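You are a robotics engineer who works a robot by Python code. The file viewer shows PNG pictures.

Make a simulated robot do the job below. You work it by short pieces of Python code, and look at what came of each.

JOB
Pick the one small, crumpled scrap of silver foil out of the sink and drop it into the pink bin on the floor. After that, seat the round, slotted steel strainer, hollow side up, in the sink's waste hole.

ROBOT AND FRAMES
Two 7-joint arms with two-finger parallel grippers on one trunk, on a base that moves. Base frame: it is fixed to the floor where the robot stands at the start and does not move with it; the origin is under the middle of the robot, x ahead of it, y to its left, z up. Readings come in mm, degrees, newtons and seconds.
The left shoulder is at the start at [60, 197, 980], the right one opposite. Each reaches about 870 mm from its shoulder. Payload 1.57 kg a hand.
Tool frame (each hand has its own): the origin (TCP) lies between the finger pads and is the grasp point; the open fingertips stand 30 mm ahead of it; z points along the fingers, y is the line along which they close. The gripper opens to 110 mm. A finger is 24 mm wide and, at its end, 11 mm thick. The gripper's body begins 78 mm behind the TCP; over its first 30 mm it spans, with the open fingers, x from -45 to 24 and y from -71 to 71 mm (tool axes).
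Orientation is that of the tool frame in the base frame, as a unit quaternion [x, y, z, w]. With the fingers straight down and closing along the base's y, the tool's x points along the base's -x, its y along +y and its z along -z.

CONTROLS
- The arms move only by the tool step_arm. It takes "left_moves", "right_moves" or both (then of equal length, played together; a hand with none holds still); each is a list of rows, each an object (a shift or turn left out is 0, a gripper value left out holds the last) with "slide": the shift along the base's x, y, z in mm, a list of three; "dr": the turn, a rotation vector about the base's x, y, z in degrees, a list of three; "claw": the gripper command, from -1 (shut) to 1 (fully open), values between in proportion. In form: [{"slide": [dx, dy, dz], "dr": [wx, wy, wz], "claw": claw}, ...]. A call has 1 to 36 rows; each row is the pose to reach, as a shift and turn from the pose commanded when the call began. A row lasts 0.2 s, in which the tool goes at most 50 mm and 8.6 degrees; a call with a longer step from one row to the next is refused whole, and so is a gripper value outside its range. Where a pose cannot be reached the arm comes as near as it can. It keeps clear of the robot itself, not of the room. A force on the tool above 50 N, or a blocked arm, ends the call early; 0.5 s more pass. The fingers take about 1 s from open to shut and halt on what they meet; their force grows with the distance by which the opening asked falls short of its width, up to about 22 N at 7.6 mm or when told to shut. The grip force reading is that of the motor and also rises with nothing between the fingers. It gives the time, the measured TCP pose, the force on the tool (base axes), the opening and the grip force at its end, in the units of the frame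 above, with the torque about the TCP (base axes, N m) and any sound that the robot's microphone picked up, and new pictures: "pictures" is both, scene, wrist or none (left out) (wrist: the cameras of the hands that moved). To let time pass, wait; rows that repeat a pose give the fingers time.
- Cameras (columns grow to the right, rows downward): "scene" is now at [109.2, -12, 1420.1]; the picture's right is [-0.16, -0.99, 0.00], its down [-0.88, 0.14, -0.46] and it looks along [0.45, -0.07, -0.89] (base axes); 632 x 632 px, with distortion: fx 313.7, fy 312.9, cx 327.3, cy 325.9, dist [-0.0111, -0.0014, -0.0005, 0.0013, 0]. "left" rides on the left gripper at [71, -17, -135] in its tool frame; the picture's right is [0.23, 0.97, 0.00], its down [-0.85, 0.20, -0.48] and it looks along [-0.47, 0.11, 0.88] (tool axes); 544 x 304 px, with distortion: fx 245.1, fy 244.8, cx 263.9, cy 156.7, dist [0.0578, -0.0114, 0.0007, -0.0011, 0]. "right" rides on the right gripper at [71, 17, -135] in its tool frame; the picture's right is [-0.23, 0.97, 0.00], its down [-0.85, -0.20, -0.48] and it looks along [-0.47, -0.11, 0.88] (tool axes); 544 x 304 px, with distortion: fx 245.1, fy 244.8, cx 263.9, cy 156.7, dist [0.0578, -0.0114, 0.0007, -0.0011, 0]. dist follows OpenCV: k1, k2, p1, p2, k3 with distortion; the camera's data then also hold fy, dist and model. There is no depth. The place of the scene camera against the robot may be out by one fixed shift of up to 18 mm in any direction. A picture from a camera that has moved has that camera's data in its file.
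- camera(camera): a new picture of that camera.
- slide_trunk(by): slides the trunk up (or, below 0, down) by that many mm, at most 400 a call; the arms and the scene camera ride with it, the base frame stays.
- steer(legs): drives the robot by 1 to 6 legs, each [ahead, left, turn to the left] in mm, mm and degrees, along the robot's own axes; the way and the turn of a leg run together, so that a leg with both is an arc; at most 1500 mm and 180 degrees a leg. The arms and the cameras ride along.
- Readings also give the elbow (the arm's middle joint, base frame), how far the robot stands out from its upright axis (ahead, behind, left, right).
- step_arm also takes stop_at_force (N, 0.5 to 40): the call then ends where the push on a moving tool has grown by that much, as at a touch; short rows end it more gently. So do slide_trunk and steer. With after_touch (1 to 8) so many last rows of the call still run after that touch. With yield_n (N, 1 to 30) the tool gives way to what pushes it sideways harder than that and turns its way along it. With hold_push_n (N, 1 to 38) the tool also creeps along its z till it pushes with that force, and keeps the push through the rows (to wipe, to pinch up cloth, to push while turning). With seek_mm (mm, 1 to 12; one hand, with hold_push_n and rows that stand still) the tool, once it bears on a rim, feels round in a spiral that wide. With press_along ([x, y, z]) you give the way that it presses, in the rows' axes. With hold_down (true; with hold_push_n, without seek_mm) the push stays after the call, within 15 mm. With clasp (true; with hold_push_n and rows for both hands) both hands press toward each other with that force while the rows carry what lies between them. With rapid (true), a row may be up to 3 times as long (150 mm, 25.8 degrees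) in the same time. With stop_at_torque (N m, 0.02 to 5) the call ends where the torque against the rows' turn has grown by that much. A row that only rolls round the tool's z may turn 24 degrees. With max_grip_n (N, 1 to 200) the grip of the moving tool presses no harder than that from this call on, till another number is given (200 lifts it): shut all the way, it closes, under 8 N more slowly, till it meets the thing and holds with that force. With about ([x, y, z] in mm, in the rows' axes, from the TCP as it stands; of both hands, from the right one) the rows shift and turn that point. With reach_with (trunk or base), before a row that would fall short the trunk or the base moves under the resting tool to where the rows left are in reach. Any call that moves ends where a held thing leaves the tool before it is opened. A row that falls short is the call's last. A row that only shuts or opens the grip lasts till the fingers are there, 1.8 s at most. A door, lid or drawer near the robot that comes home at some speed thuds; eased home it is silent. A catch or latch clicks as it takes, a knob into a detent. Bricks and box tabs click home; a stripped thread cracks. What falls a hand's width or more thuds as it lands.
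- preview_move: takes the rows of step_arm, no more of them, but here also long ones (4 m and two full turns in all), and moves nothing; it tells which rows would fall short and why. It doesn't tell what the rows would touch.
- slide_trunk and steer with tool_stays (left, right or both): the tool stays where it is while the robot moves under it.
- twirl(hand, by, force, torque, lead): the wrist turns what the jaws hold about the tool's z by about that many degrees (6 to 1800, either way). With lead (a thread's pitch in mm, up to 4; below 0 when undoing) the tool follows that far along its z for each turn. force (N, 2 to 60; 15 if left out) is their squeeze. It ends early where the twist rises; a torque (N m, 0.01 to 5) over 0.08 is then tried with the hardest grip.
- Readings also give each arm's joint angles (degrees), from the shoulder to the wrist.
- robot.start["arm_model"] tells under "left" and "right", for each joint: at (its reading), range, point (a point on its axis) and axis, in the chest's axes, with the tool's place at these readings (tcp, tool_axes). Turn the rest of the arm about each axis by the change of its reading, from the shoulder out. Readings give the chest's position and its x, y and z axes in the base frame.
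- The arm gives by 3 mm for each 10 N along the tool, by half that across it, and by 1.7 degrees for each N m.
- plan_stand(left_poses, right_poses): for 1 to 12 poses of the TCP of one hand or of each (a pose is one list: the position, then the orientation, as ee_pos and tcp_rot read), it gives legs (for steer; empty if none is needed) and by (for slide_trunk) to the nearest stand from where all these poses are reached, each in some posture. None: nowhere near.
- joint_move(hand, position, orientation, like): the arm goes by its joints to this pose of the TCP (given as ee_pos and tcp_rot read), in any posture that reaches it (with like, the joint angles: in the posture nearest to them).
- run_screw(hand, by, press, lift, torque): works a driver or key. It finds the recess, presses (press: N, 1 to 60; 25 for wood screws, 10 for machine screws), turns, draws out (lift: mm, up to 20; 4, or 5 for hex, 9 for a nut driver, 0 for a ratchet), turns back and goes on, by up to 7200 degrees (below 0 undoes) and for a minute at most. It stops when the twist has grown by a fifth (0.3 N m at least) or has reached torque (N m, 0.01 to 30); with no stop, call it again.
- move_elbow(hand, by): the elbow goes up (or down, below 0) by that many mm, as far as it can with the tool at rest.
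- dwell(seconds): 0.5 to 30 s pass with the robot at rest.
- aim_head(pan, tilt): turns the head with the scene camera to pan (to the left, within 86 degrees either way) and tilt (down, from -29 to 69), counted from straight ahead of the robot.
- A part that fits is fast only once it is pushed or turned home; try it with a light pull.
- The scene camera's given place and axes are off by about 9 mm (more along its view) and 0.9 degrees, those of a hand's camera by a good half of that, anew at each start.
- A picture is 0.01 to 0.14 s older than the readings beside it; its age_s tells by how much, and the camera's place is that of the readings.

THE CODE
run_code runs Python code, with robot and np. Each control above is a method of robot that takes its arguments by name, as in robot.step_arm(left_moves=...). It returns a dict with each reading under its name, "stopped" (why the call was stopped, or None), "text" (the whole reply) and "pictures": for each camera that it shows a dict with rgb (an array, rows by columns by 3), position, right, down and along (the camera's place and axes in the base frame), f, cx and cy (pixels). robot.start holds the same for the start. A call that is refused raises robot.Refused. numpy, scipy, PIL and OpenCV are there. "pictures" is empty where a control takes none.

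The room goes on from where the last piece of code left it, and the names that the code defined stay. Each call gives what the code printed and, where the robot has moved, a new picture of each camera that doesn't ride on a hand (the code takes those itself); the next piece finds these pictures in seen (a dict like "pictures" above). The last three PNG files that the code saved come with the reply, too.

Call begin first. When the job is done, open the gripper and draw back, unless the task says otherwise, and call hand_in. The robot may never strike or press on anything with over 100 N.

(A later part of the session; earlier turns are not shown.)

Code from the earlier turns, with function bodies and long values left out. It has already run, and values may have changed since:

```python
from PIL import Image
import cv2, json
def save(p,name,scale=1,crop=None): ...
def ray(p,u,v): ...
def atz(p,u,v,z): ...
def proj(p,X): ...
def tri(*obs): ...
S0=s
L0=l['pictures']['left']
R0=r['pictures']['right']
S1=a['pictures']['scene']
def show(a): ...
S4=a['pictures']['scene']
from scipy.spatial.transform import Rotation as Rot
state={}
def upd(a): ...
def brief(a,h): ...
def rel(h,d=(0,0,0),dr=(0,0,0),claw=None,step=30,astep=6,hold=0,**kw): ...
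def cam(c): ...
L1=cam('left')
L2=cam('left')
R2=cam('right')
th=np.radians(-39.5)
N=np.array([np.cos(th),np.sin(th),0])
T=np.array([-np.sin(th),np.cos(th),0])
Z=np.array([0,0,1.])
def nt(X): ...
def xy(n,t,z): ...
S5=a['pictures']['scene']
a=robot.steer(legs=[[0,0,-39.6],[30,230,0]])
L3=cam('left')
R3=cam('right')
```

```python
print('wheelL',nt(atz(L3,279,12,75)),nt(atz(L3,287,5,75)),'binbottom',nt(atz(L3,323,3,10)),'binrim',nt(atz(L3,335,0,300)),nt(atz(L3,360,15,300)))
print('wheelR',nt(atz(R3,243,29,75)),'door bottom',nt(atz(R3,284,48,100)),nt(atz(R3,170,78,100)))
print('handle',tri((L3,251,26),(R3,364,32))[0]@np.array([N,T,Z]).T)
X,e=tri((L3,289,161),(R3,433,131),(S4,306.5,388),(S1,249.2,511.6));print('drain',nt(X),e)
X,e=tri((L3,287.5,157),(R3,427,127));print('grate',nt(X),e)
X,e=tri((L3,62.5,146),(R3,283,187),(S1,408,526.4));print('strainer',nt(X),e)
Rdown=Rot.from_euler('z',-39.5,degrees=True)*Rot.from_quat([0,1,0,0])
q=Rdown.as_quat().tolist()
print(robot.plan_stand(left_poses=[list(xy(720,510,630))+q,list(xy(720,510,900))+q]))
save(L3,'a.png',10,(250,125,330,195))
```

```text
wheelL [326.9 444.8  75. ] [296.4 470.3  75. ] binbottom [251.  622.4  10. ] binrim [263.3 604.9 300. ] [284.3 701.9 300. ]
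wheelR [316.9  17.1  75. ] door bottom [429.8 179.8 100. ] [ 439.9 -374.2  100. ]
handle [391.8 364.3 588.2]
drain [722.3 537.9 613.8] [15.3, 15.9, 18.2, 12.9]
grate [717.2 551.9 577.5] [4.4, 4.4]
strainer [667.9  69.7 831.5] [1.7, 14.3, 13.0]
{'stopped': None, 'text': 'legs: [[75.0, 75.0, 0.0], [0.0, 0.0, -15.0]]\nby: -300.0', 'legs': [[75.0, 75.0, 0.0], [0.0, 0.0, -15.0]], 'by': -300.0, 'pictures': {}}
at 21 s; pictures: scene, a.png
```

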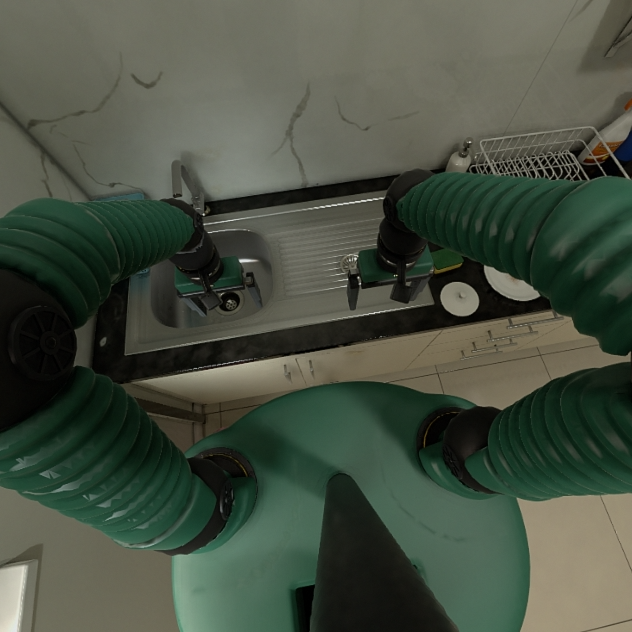

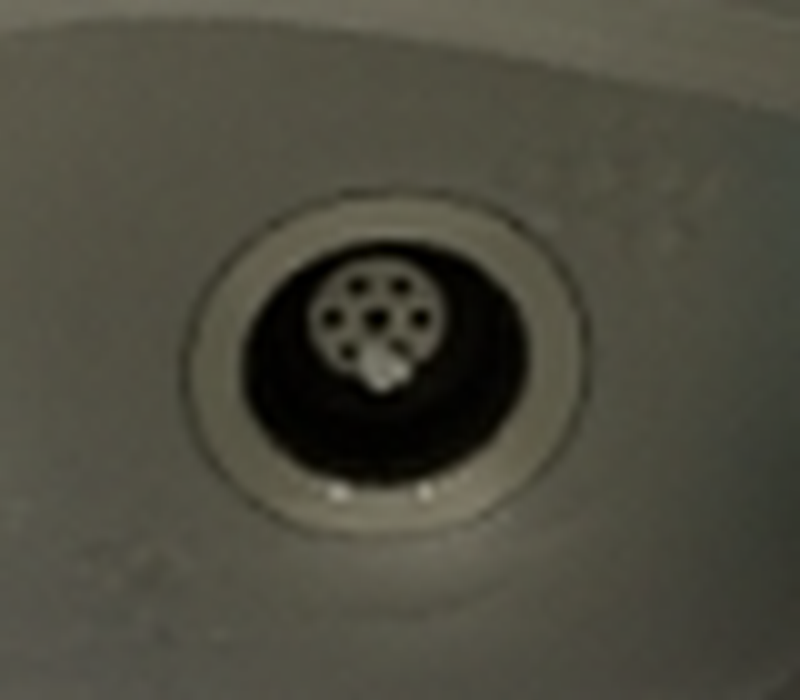

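```python
a=robot.steer(legs=[[68,40,0]]);upd(a);print(a['stopped'],a['robot x, y, heading'],nt(list(a['robot x, y, heading'][:2])+[0]),a['stands out'])
a=rel('left',(0,0,130));a=rel('right',xy(-30,-40,90))
a=robot.slide_trunk(by=-250);upd(a);show(a)
L4=cam('left');R4=cam('right');save(L4,'l.png',2);save(R4,'r.png',2)
a=robot.aim_head(pan=15,tilt=50);upd(a)
```

```text
None [255.0, 152.4, -39.4] [ 99.8 279.8   0. ] [464.0, 317.0, 305.0, 306.0]
stop None | t 24.6 pos [682.3, 23.3, 1257.5] rot [0.337, 0.941, 0.001, 0.0] F [0.1, -0.1, 0.2] T [0.0, -0.01, 0.01] w 109.9 gf 0.0 j [-2.9, 3.6, 0.4, 108.8, 0.0, 67.6, 3.3] elb [462.8, 228.5, 1586.6]
stop None | t 25.9 pos [384.8, -192.3, 1272.9] rot [0.336, 0.942, 0.001, 0.001] F [-1.2, 0.5, 0.3] T [0.0, 0.03, 0.04] w 109.7 gf 0.1 j [-4.3, -14.1, -0.9, 124.0, -0.1, 70.0, 3.6] elb [138.3, -16.1, 1589.3]
{'stopped': None, 'time_s': 29.4, 'left_ee_pos': [687.3, 25.0, 1008.3], 'left_tcp_rot': [0.337, 0.941, 0.0, 0.0], 'left_ft_force': [0.4, -0.8, 0.7], 'left_wrist_torque': [-0.02, 0.01, 0.01], 'left_grip_width': 109.9, 'left_grip_force': 0.0, 'left_joint angles': [-3.6, 3.7, -0.4, 108.4, 0.0, 67.9, 3.2], 'left_elbow': [465.8, 227.4, 1337.5], 'right_ee_pos': [387.2, -192.9, 1024.3], 'right_tcp_rot': [0.337, 0.942, 0.001, -0.001], 'right_ft_force': [-0.1, 0.1, 0.9], 'right_wrist_torque': [0.02, 0.0, -0.01], 'right_grip_width': 109.7, 'right_grip_force': 0.1, 'right_joint angles': [-4.6, -14.1, -0.9, 123.8, -0.2, 70.3, 3.8], 'right_elbow': [140.3, -14.9, 1337.5], 'trunk travel left (down, up)': [-525.0, 465.0], 'robot x, y, heading': [255.1, 152.5, -39.4], 'stands out': [461.0, 317.0, 305.0, 307.0], 'chest position': [253.2, 151.2, 1028.5], 'head pan, tilt': [-10.0, 68.8]}
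at 31 s; pictures: scene, l.png, r.png
```

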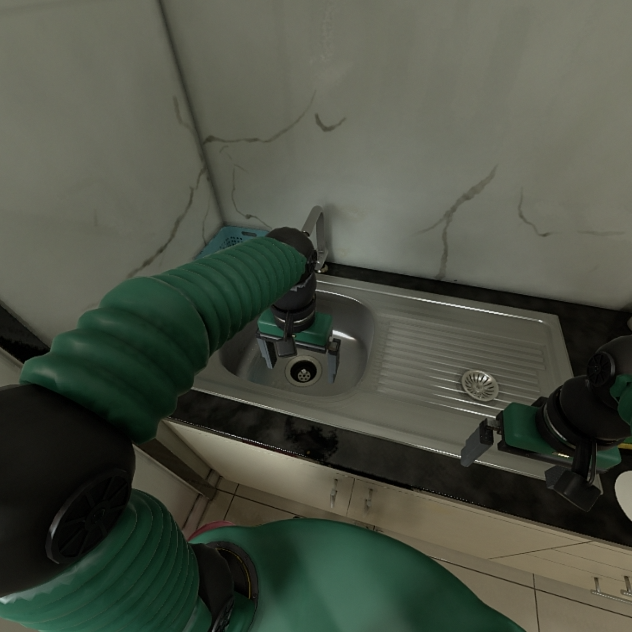

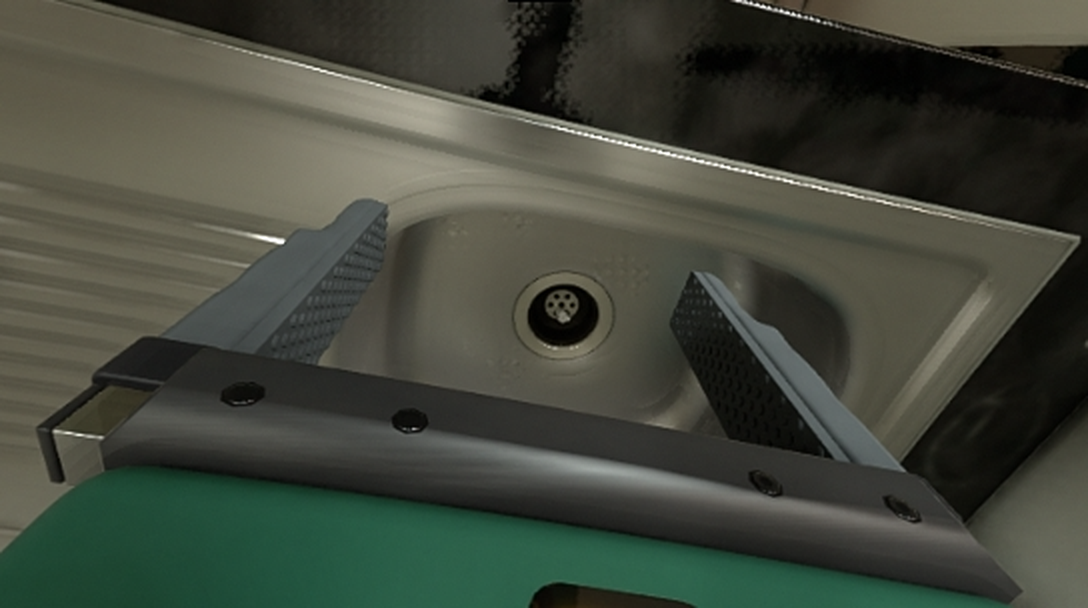

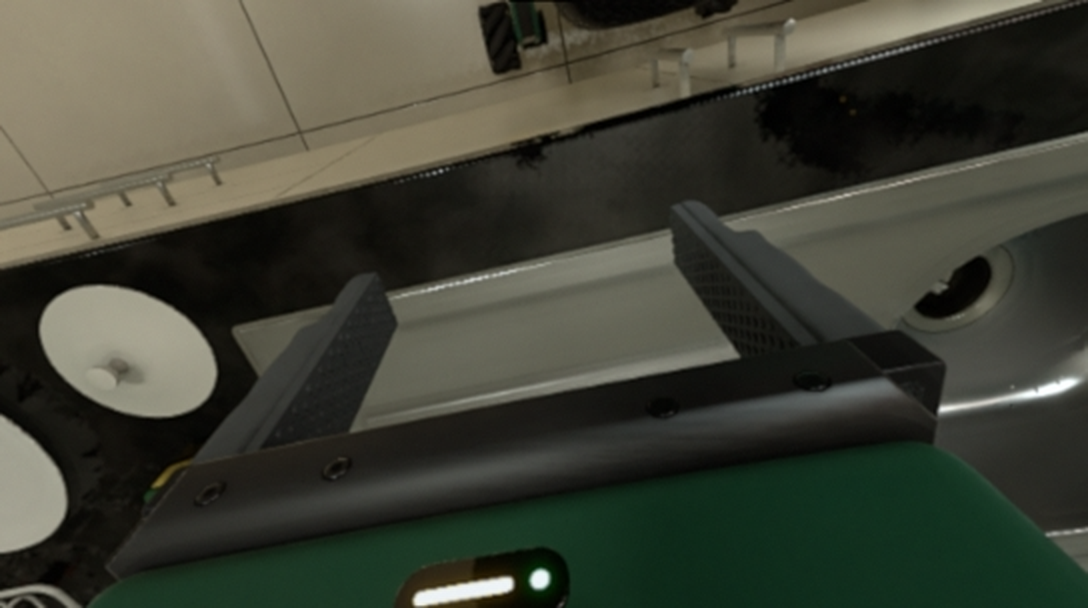

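```python
S7=a['pictures']['scene']
def goto(h,ntz,R=None,**kw):
    p=np.array(state[h+'_ee_pos']);d=xy(*ntz)-p
    dr=np.zeros(3)
    if R is not None:
        dr=(R*Rot.from_quat(state[h+'_tcp_rot']).inv()).as_rotvec(degrees=True)
    a=rel(h,d,dr,**kw);print('   nt',nt(a[h+'_ee_pos']));return a
a=goto('left',(660,530,900),Rdown,step=25)
L5=cam('left');save(L5,'a.png',2)
a=goto('left',(700,530,790),Rdown,step=20)
L6=cam('left');save(L6,'b.png',2)
```

```text
stop None | t 33.7 pos [842.9, -15.1, 899.1] rot [0.337, 0.941, 0.0, 0.0] F [0.1, 0.4, -0.2] T [0.0, 0.04, 0.01] w 109.9 gf 0.1 j [3.6, 36.6, -2.7, 81.2, 1.8, 62.2, -6.7] elb [597.4, 141.6, 1256.9]
   nt [660.  524.5 899.1]
stop None | t 35.4 pos [876.4, -35.5, 792.4] rot [0.337, 0.941, 0.0, 0.0] F [0.1, -0.3, -0.2] T [-0.01, -0.01, 0.0] w 109.9 gf 0.0 j [4.3, 53.5, -2.3, 71.8, 2.2, 54.8, -7.0] elb [648.6, 110.5, 1183.8]
   nt [698.8 530.1 792.4]
at 35 s; pictures: scene, a.png, b.png
```

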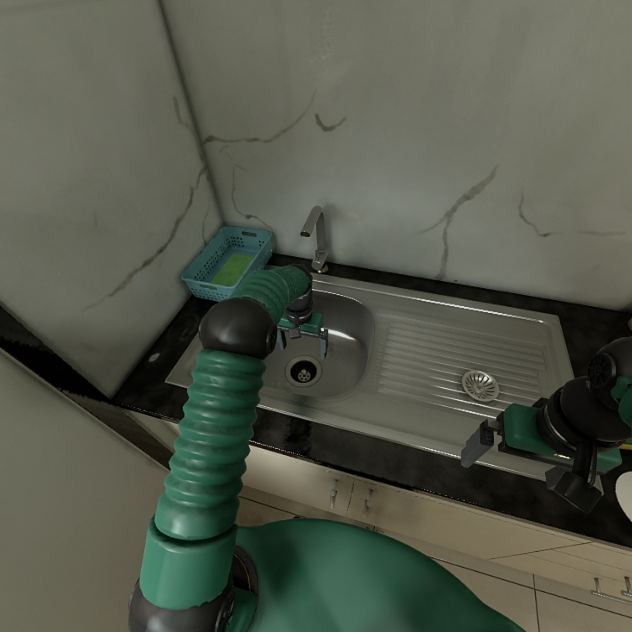

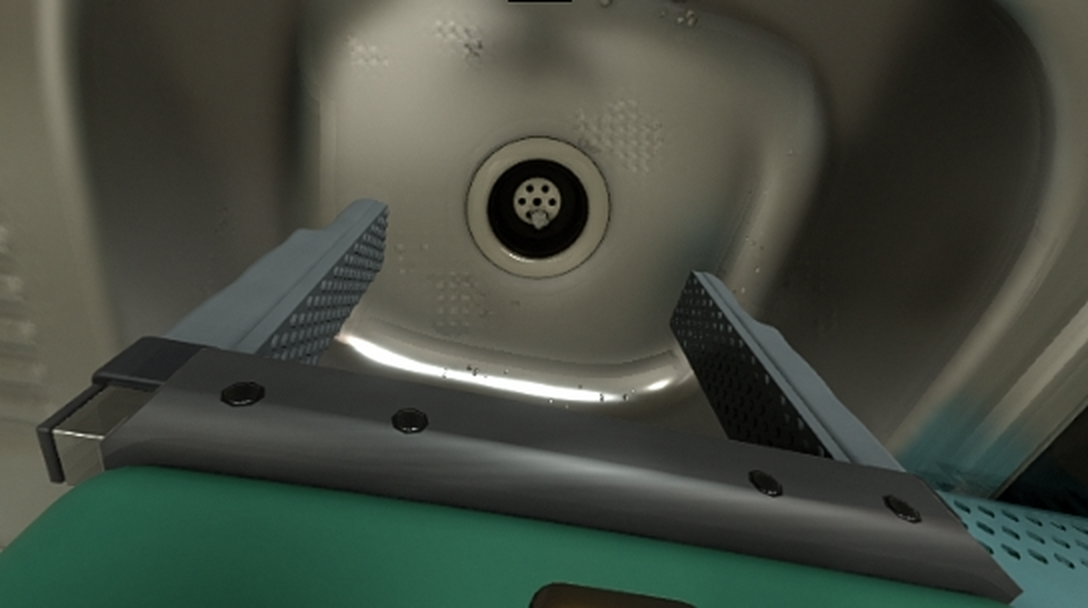

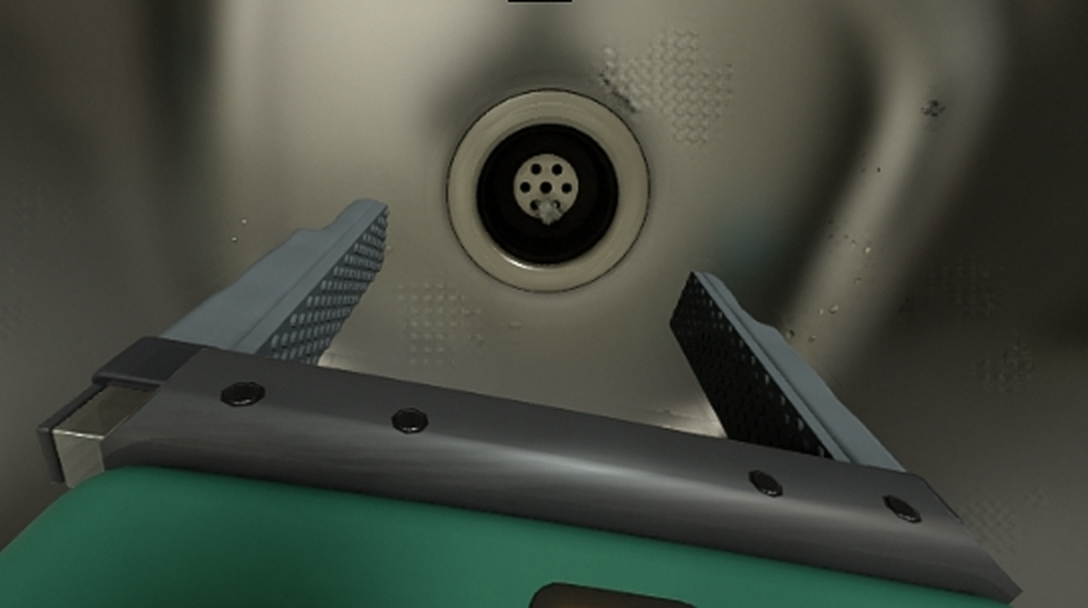

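```python
print(nt(tri((L4,281,152.5),(L5,268.5,101),(L6,273,93.7))[0]))
views=[]
def snap(h='left'):
    p=cam(h);p['tcp']=np.array(state[h+'_ee_pos']);p['q']=np.array(state[h+'_tcp_rot']);return p
def yaw(d): return Rot.from_euler('z',d,degrees=True)*Rdown
views.append(snap())
for ntz,y in [((700,480,770),0),((700,575,770),0),((715,530,760),35),((715,530,760),-35),((660,530,770),0),((715,530,725),0)]:
    a=goto('left',ntz,yaw(y),step=20,hold=2)
    views.append(snap())
ims=[np.asarray(v['rgb']) for v in views[1:]]
Image.fromarray(np.vstack([np.hstack(ims[0:2]),np.hstack(ims[2:4]),np.hstack(ims[4:6])])).save('a.png')
save(views[-1],'b.png',6,(190,30,370,190))
```

```text
[704.4 543.5 610.4]
stop None | t 36.7 pos [845.6, -74.1, 769.2] rot [0.337, 0.941, 0.0, 0.0] F [-0.4, -0.5, 0.4] T [-0.03, 0.02, 0.0] w 109.9 gf 0.0 j [-0.9, 55.4, -2.2, 72.6, 2.3, 52.0, -1.8] elb [636.3, 93.4, 1179.4]
   nt [699.6 480.7 769.2]
stop None | t 38.2 pos [905.2, -3.5, 769.7] rot [0.337, 0.941, 0.0, 0.0] F [0.2, 0.3, 0.2] T [-0.01, 0.01, -0.02] w 109.9 gf 0.1 j [9.0, 57.0, -2.0, 69.2, 2.1, 53.9, -11.4] elb [664.3, 125.9, 1170.1]
   nt [700.7 573.1 769.7]
stop None | t 40.1 pos [888.8, -44.7, 759.8] rot [0.04, 0.999, 0.001, -0.002] F [0.3, 0.2, 0.2] T [0.01, 0.01, -0.02] w 109.9 gf 0.2 j [0.6, 60.3, -9.3, 65.2, 9.8, 55.3, 23.9] elb [652.8, 91.7, 1151.0]
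   nt [714.3 530.9 759.8]
stop None | t 43.1 pos [891.4, -46.2, 761.8] rot [0.605, 0.796, -0.003, 0.0] F [-0.3, 0.1, 0.1] T [-0.01, 0.01, 0.02] w 109.9 gf 0.0 j [8.6, 60.1, 5.5, 64.9, -5.5, 55.2, -37.8] elb [667.8, 117.4, 1152.8]
   nt [717.2 531.4 761.8]
stop None | t 44.8 pos [843.6, -11.3, 768.6] rot [0.337, 0.941, 0.001, 0.002] F [0.5, -0.1, 0.2] T [-0.01, -0.02, -0.03] w 109.9 gf 0.1 j [4.4, 49.0, -2.3, 85.6, 2.4, 45.1, -7.6] elb [633.7, 117.6, 1207.0]
   nt [658.1 527.9 768.6]
stop None | t 46.2 pos [889.9, -45.4, 726.8] rot [0.338, 0.941, 0.001, 0.0] F [0.3, -0.7, 0.4] T [0.03, 0.0, -0.01] w 109.9 gf 0.0 j [4.3, 63.9, -2.2, 64.3, 2.4, 51.9, -6.9] elb [663.5, 98.3, 1134.4]
   nt [715.5 531.  726.8]
at 46 s; pictures: scene, a.png, b.png
```

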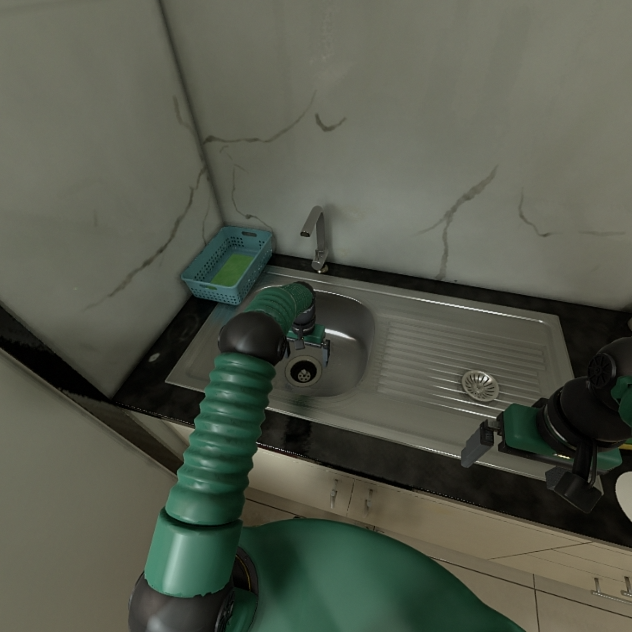

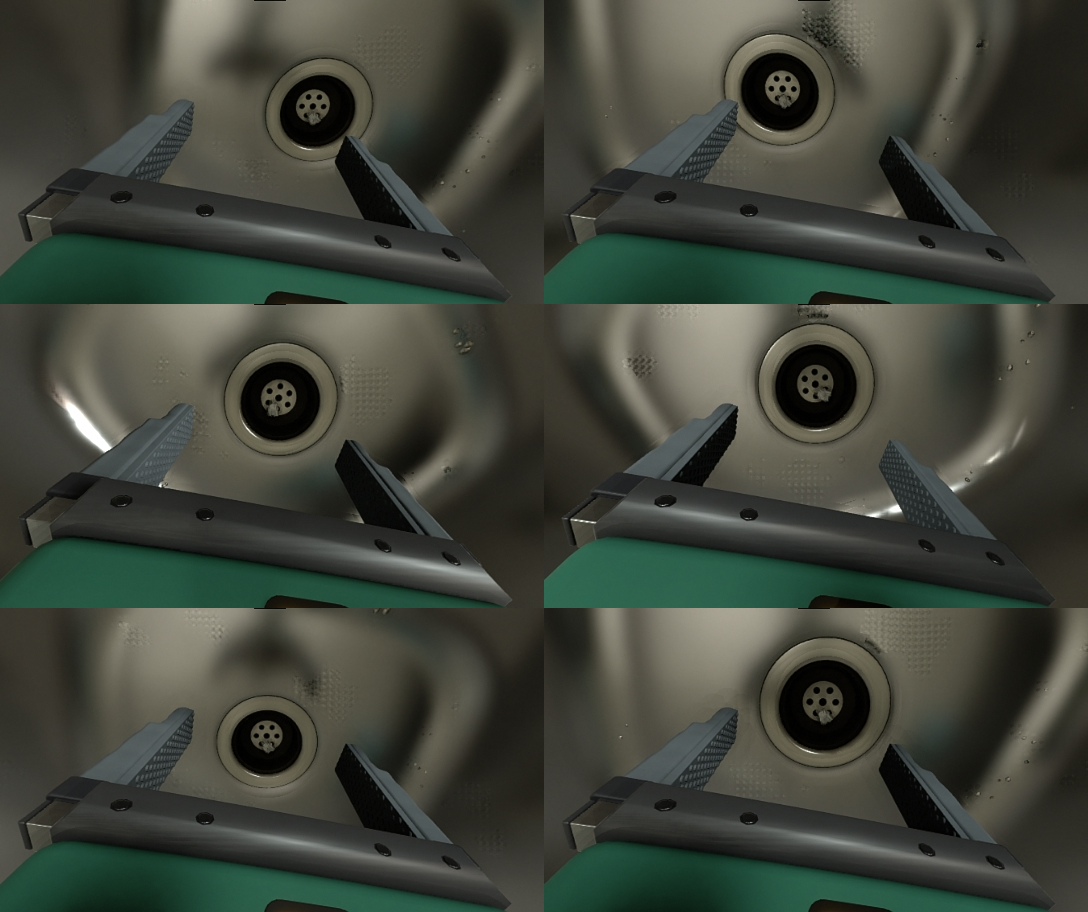

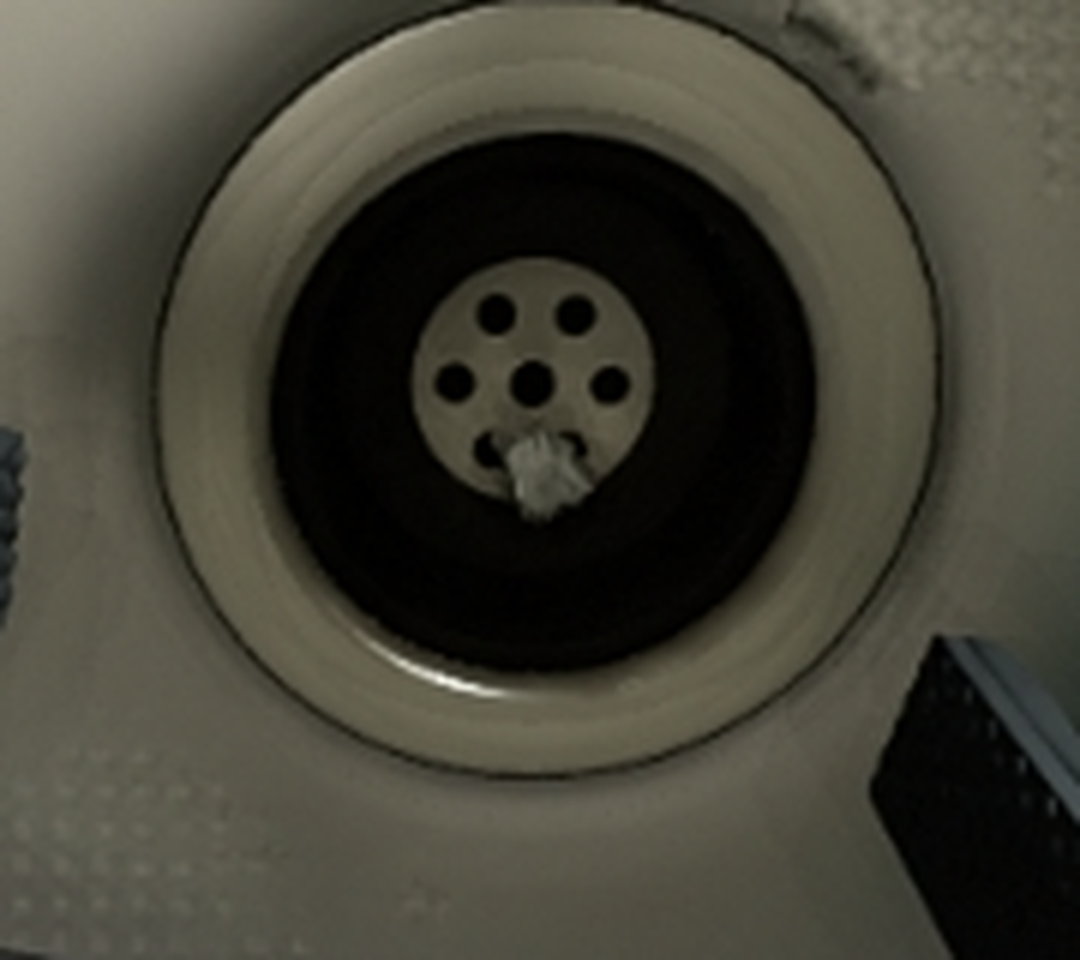

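```python
from scipy.optimize import least_squares
from scipy.ndimage import map_coordinates, gaussian_filter
def gray(p): return np.asarray(p['rgb']).astype(float).mean(2)
def blobc(g,u,v,r=3.2):
    for _ in range(5):
        yy,xx=np.mgrid[int(v)-6:int(v)+8,int(u)-6:int(u)+8]
        m=((xx-u)**2+(yy-v)**2<=r*r);w=g[yy,xx];w=np.clip(np.percentile(w[m],90)-w,0,None)*m
        u=(w*xx).sum()/w.sum();v=(w*yy).sum()/w.sum()
    return u,v
guess=[(273,93.7),(312.5,105.5),(238.5,88),(278.5,93.5),(271,79.5),(266,127),(278.5,93.5)]
allv=[L4,L5]+views; guess=[(281,152.5),(268.5,101)]+guess
feats=[]
for p,(u,v) in zip(allv,guess):
    g=gray(p);dist=np.linalg.norm(np.array(p['position'])-xy(704,543,610))
    u,v=blobc(g,u,v,r=max(1.8,245*5.5/dist))
    # rings
    c=proj(p,xy(704,543,640))[0]-proj(p,xy(704,543,610))[0]+np.array([u,v])
    d=np.linalg.norm(np.array(p['position'])-xy(704,543,640));k=245/d
    inn=[];out=[]
    for an in np.radians(np.arange(0,360,10)):
        rs=np.arange(28*k,72*k,0.1);pr=map_coordinates(g,[c[1]+rs*np.sin(an),c[0]+rs*np.cos(an)],order=3)
        i=np.argmax(pr>35);inn.append(c+rs[i]*np.array([np.cos(an),np.sin(an)]))
        dd=gaussian_filter(pr,20)-gaussian_filter(pr,3);dd[rs<rs[i]+11*k]=-99;dd[rs>rs[i]+24*k]=-99
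        j=np.argmax(dd);out.append(c+rs[j]*np.array([np.cos(an),np.sin(an)]))
    feats.append(dict(c=(u,v),inn=np.array(inn),out=np.array(out)))
def corr(p,x):
    B=np.array([p['right'],p['down'],p['along']],float).T
    u,_,vt=np.linalg.svd(B);B=u@vt
    q=dict(p);q['position']=np.array(p['position'])+B@x[:3];B2=B@Rot.from_rotvec(x[3:6],degrees=True).as_matrix()
    q['right'],q['down'],q['along']=B2.T;return q
def res(x,usecal=True):
    r=[]
    for p,f in zip(allv,feats):
        q=corr(p,x[:6]);c=x[6:8]
        r+=list((proj(q,xy(c[0],c[1],x[8]))[0]-f['c'])*3)
        for key,z,rad in(('inn',x[9],x[10]),('out',x[11],x[12])):
            P=np.array([atz(q,u,v,z) for u,v in f[key][::2]]);d=np.linalg.norm(P[0]-q['position'])
            r+=list((np.linalg.norm(P[:,:2]-xy(c[0],c[1],0)[:2],axis=1)-rad)*245/d*0.7)
    r+=list(x[:3]/3*1.5)+list(x[3:6]/0.35*1.5)
    return np.array(r)
x0=np.array([0,0,0,0,0,0,704,543,610,640,40,645,57.])
sol=least_squares(res,x0,loss='soft_l1',f_scale=1.0)
np.set_printoptions(precision=2,suppress=True)
print(sol.x,np.median(abs(sol.fun)));CAL=sol.x[:6].copy()
for p,f in zip(allv,feats): print(proj(corr(p,CAL),xy(*sol.x[6:9]))[0]-f['c'])
fo=[(views[0],273.5,106),(views[1],314.5,117.5),(views[2],239.5,100.5),(views[3],274,106),(views[4],279,90),(views[5],267.5,138.5),(views[6],190+547/6-.5,30+476/6-.5)]
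X,e=tri(*[(corr(p,CAL),u,v) for p,u,v in fo]);print('foil',nt(X),e)
g=np.asarray(views[-1]['rgb']).astype(float);g=(255*(g/255)**0.5*1.3).clip(0,255).astype(np.uint8)
save({'rgb':g},'a.png',8,(220,40,340,160))
tiles=[]
for p,u,v in fo[1:]:
    g=np.asarray(p['rgb']).astype(float);g=(255*(g/255)**0.6*1.4).clip(0,255).astype(np.uint8)
    tiles.append(cv2.resize(g[int(v)-25:int(v)+25,int(u)-25:int(u)+25],None,fx=8,fy=8,interpolation=cv2.INTER_CUBIC))
Image.fromarray(np.vstack([np.hstack(tiles[:3]),np.hstack(tiles[3:])])).save('b.png')
```

```text
[ -2.02   2.22   0.74   0.31   0.03   0.   703.87 540.32 609.76 640.26
  41.35 644.26  58.04] 0.43593730932669567
[0.2  0.18]
[-0.62 -0.32]
[ 0.21 -1.31]
[-0.01 -0.22]
[-0.04 -1.19]
[-0.06  0.47]
[0.03 0.46]
[0.61 0.19]
[-0.27  0.09]
foil [715.82 545.09 618.79] [2.6, 1.0, 0.6, 0.9, 0.5, 1.9, 0.7]
at 46 s; pictures: a.png, b.png
```

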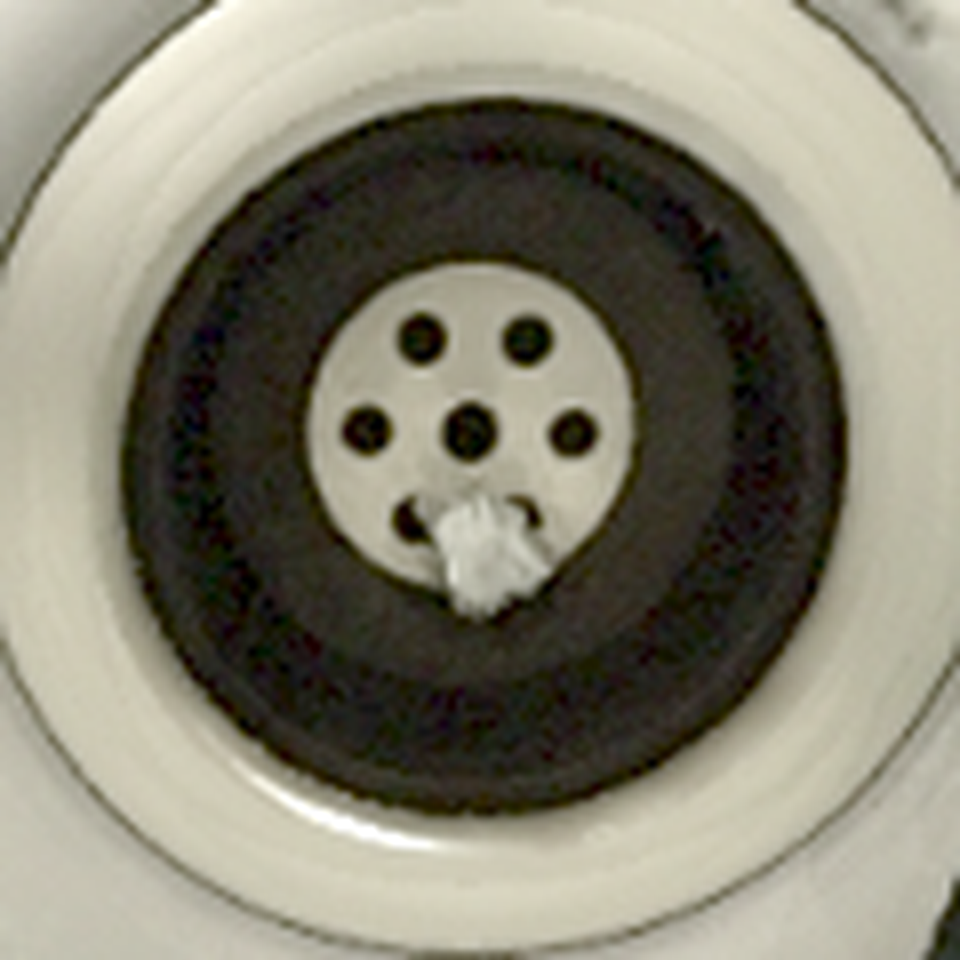

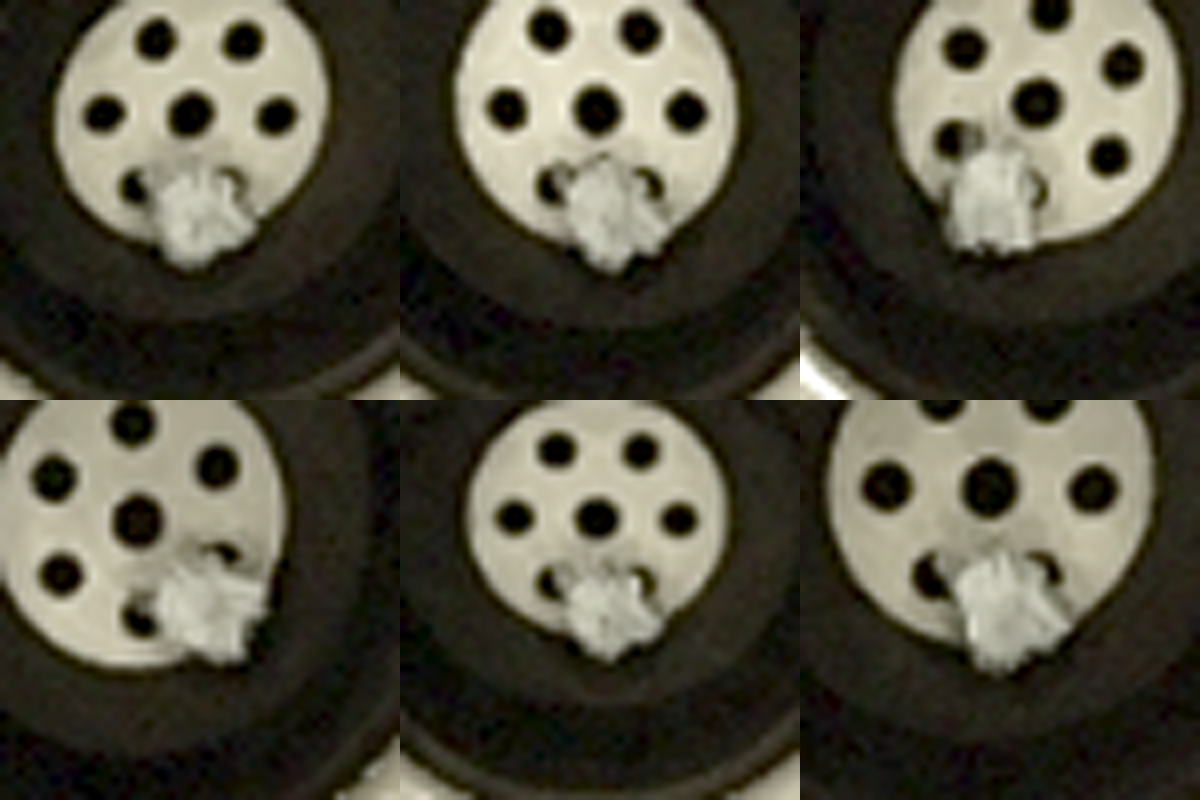

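```python
HOLE=np.array([703.9,540.3]);FOIL=np.array([715.8,545.1,618])
a=goto('left',(712,543.5,700),yaw(32),claw=30/55-1,step=15,hold=5)
p=snap();V1=p
def tool_pts(p,pts): return p['tcp']+Rot.from_quat(p['q']).apply(np.array(pts,float))
def overlay(p,name,pts=(),scale=6,crop=(190,50,370,200),gam=0.6):
    g=np.asarray(p['rgb']).astype(float);g=(255*(g/255)**gam*1.2).clip(0,255).astype(np.uint8)
    x0,y0,x1,y1=crop;im=cv2.resize(g[y0:y1,x0:x1],None,fx=scale,fy=scale,interpolation=cv2.INTER_CUBIC)
    q=corr(p,CAL)
    for X,col in pts:
        for u,v in proj(q,X):
            cv2.circle(im,(int((u-x0+.5)*scale),int((v-y0+.5)*scale)),3,col,-1)
    Image.fromarray(im).save(name)
def tips(p,w): return tool_pts(p,[[sx*12,sy*(w/2+d),30] for sx in(-1,1) for sy in(-1,1) for d in(0,11)])
w=a['left_grip_width']
overlay(p,'a.png',[(tips(p,w),(255,0,0)),(xy(*FOIL),(0,255,0)),(xy(*HOLE,610),(0,0,255))])
save(p,'b.png',2)
```

```text
stop None | t 48.5 pos [894.6, -34.0, 699.7] rot [0.067, 0.998, 0.002, -0.002] F [-0.1, -0.7, 0.8] T [0.0, -0.02, -0.02] w 29.5 gf 0.0 j [2.5, 67.5, -8.3, 63.0, 10.0, 50.3, 19.4] elb [667.2, 89.8, 1118.9]
   nt [711.92 542.8  699.7 ]
at 49 s; pictures: scene, a.png, b.png
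```

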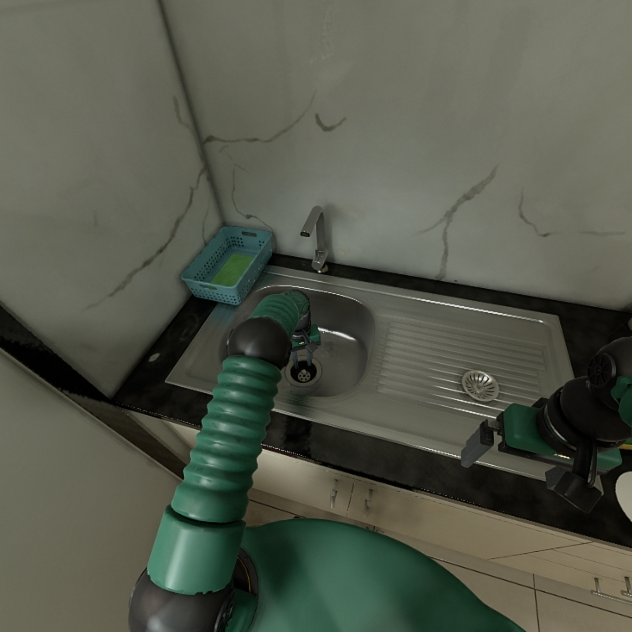

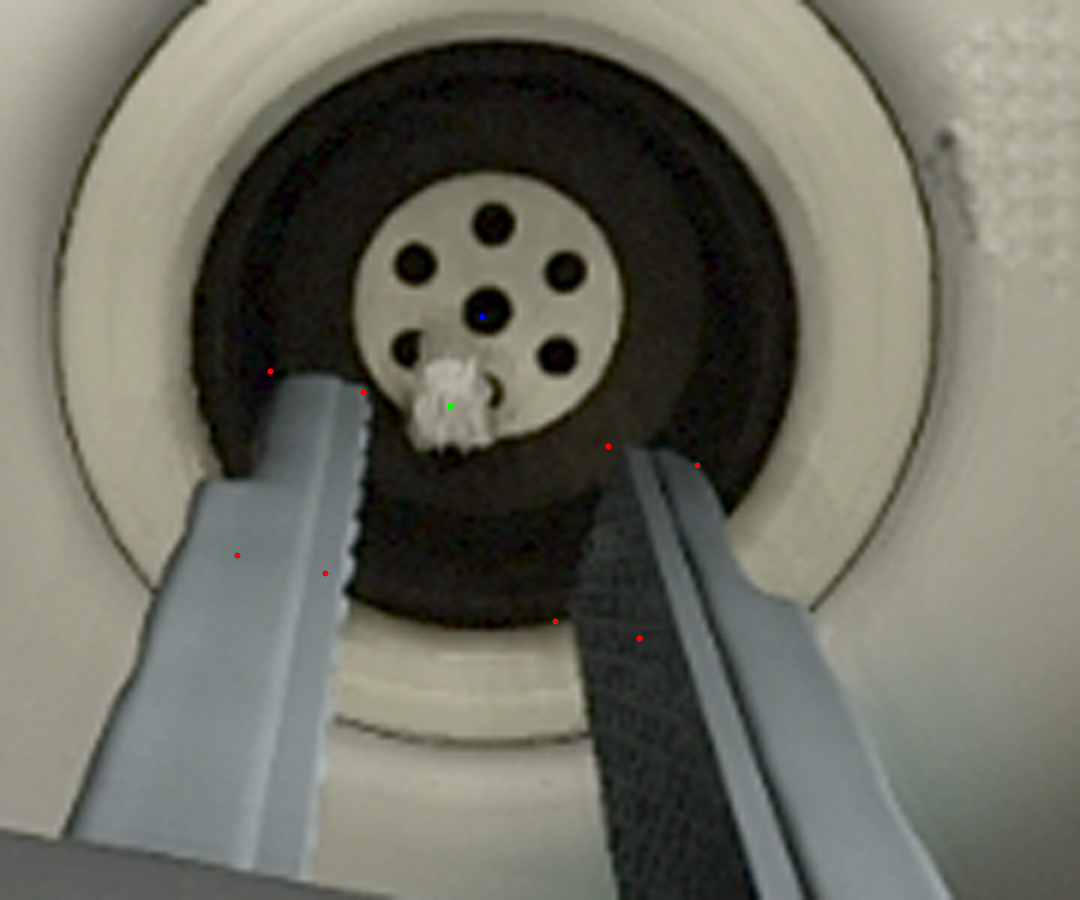

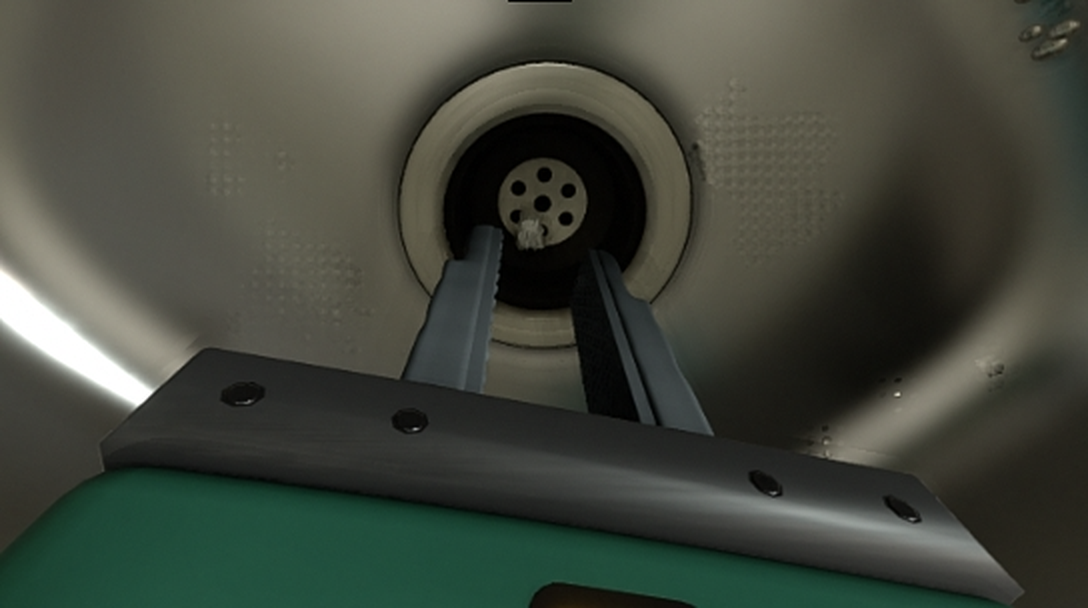

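```python
a=goto('left',(713,543,656),yaw(32),claw=26.5/55-1,step=5,hold=2,stop_at_force=4)
p=snap();V2=p;w=a['left_grip_width']
overlay(p,'a.png',[(tips(p,w),(255,0,0)),(xy(*FOIL),(0,255,0)),(xy(*HOLE,610),(0,0,255))])
```

```text
stop None | t 50.9 pos [895.1, -33.5, 654.2] rot [0.069, 0.998, -0.003, -0.002] F [-0.1, 0.0, -0.7] T [0.01, 0.02, 0.0] w 26.7 gf 0.1 j [3.2, 73.5, -7.5, 59.9, 10.5, 47.1, 19.1] elb [672.9, 88.2, 1083.2]
   nt [711.99 543.5  654.2 ]
at 51 s; pictures: scene, a.png
```

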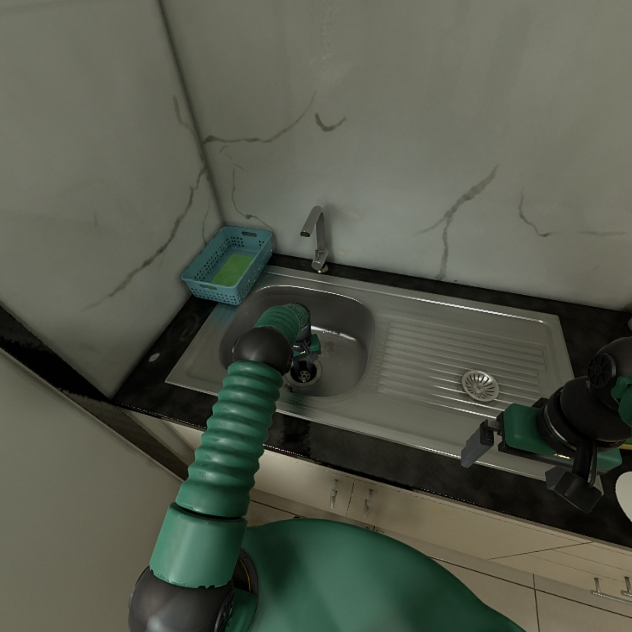

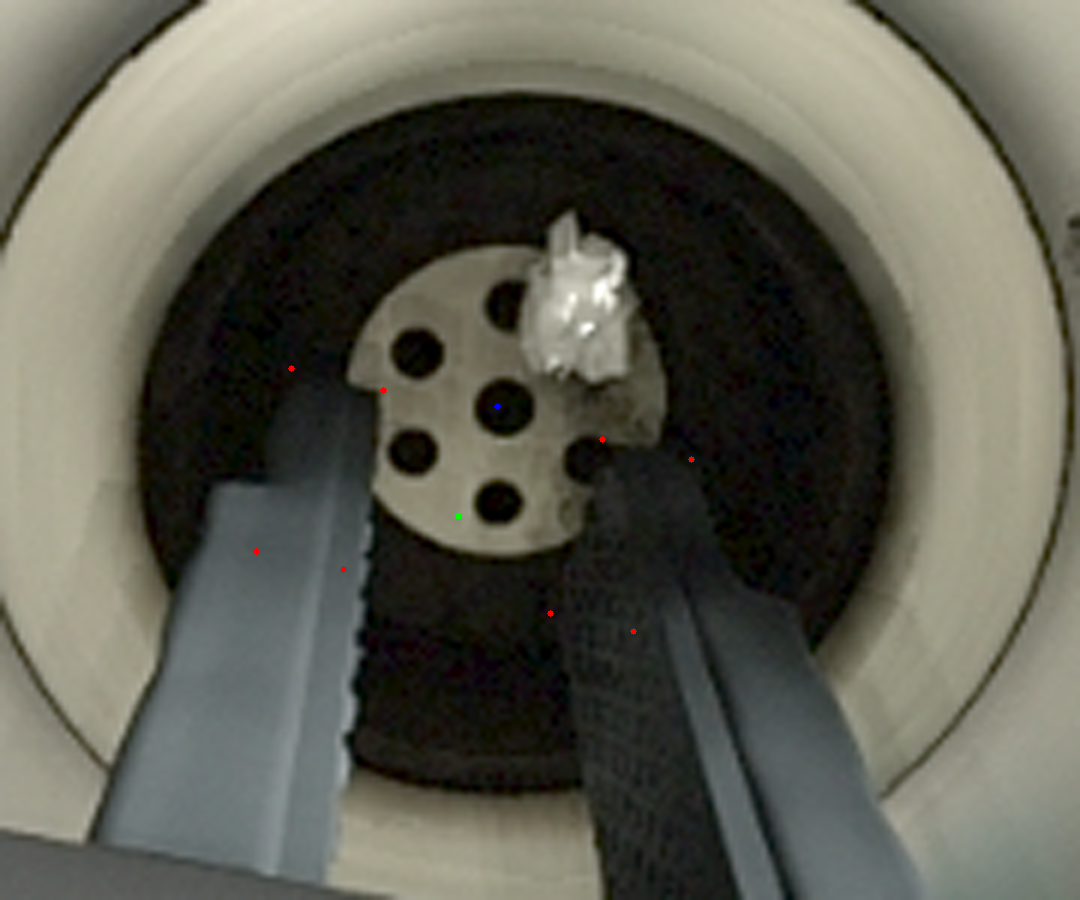

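```python
a=robot.dwell(seconds=1.0);upd(a);brief(a,'left')
p=snap();V3=p;w=a['left_grip_width']
overlay(p,'a.png',[(tips(p,w),(255,0,0)),(xy(*HOLE,610),(0,0,255))])
a=rel('left',(0,0,25),step=8,hold=2)
p=snap();V4=p
overlay(p,'b.png',[(tips(p,w),(255,0,0)),(xy(*HOLE,610),(0,0,255))])
```

```text
stop None | t 51.9 pos [895.1, -33.5, 654.4] rot [0.069, 0.998, -0.003, -0.002] F [-1.0, -0.2, 0.5] T [0.01, 0.06, 0.02] w 26.7 gf 0.0 j [3.2, 73.4, -7.5, 59.9, 10.5, 47.0, 19.1] elb [671.8, 89.0, 1086.0]
stop None | t 53.2 pos [895.2, -34.3, 679.9] rot [0.069, 0.998, -0.003, -0.002] F [0.1, 0.4, -0.1] T [0.02, -0.02, 0.0] w 26.7 gf 0.0 j [3.0, 69.9, -7.7, 62.1, 10.3, 48.4, 19.0] elb [673.6, 92.4, 1103.8]
at 53 s; pictures: scene, a.png, b.png
```

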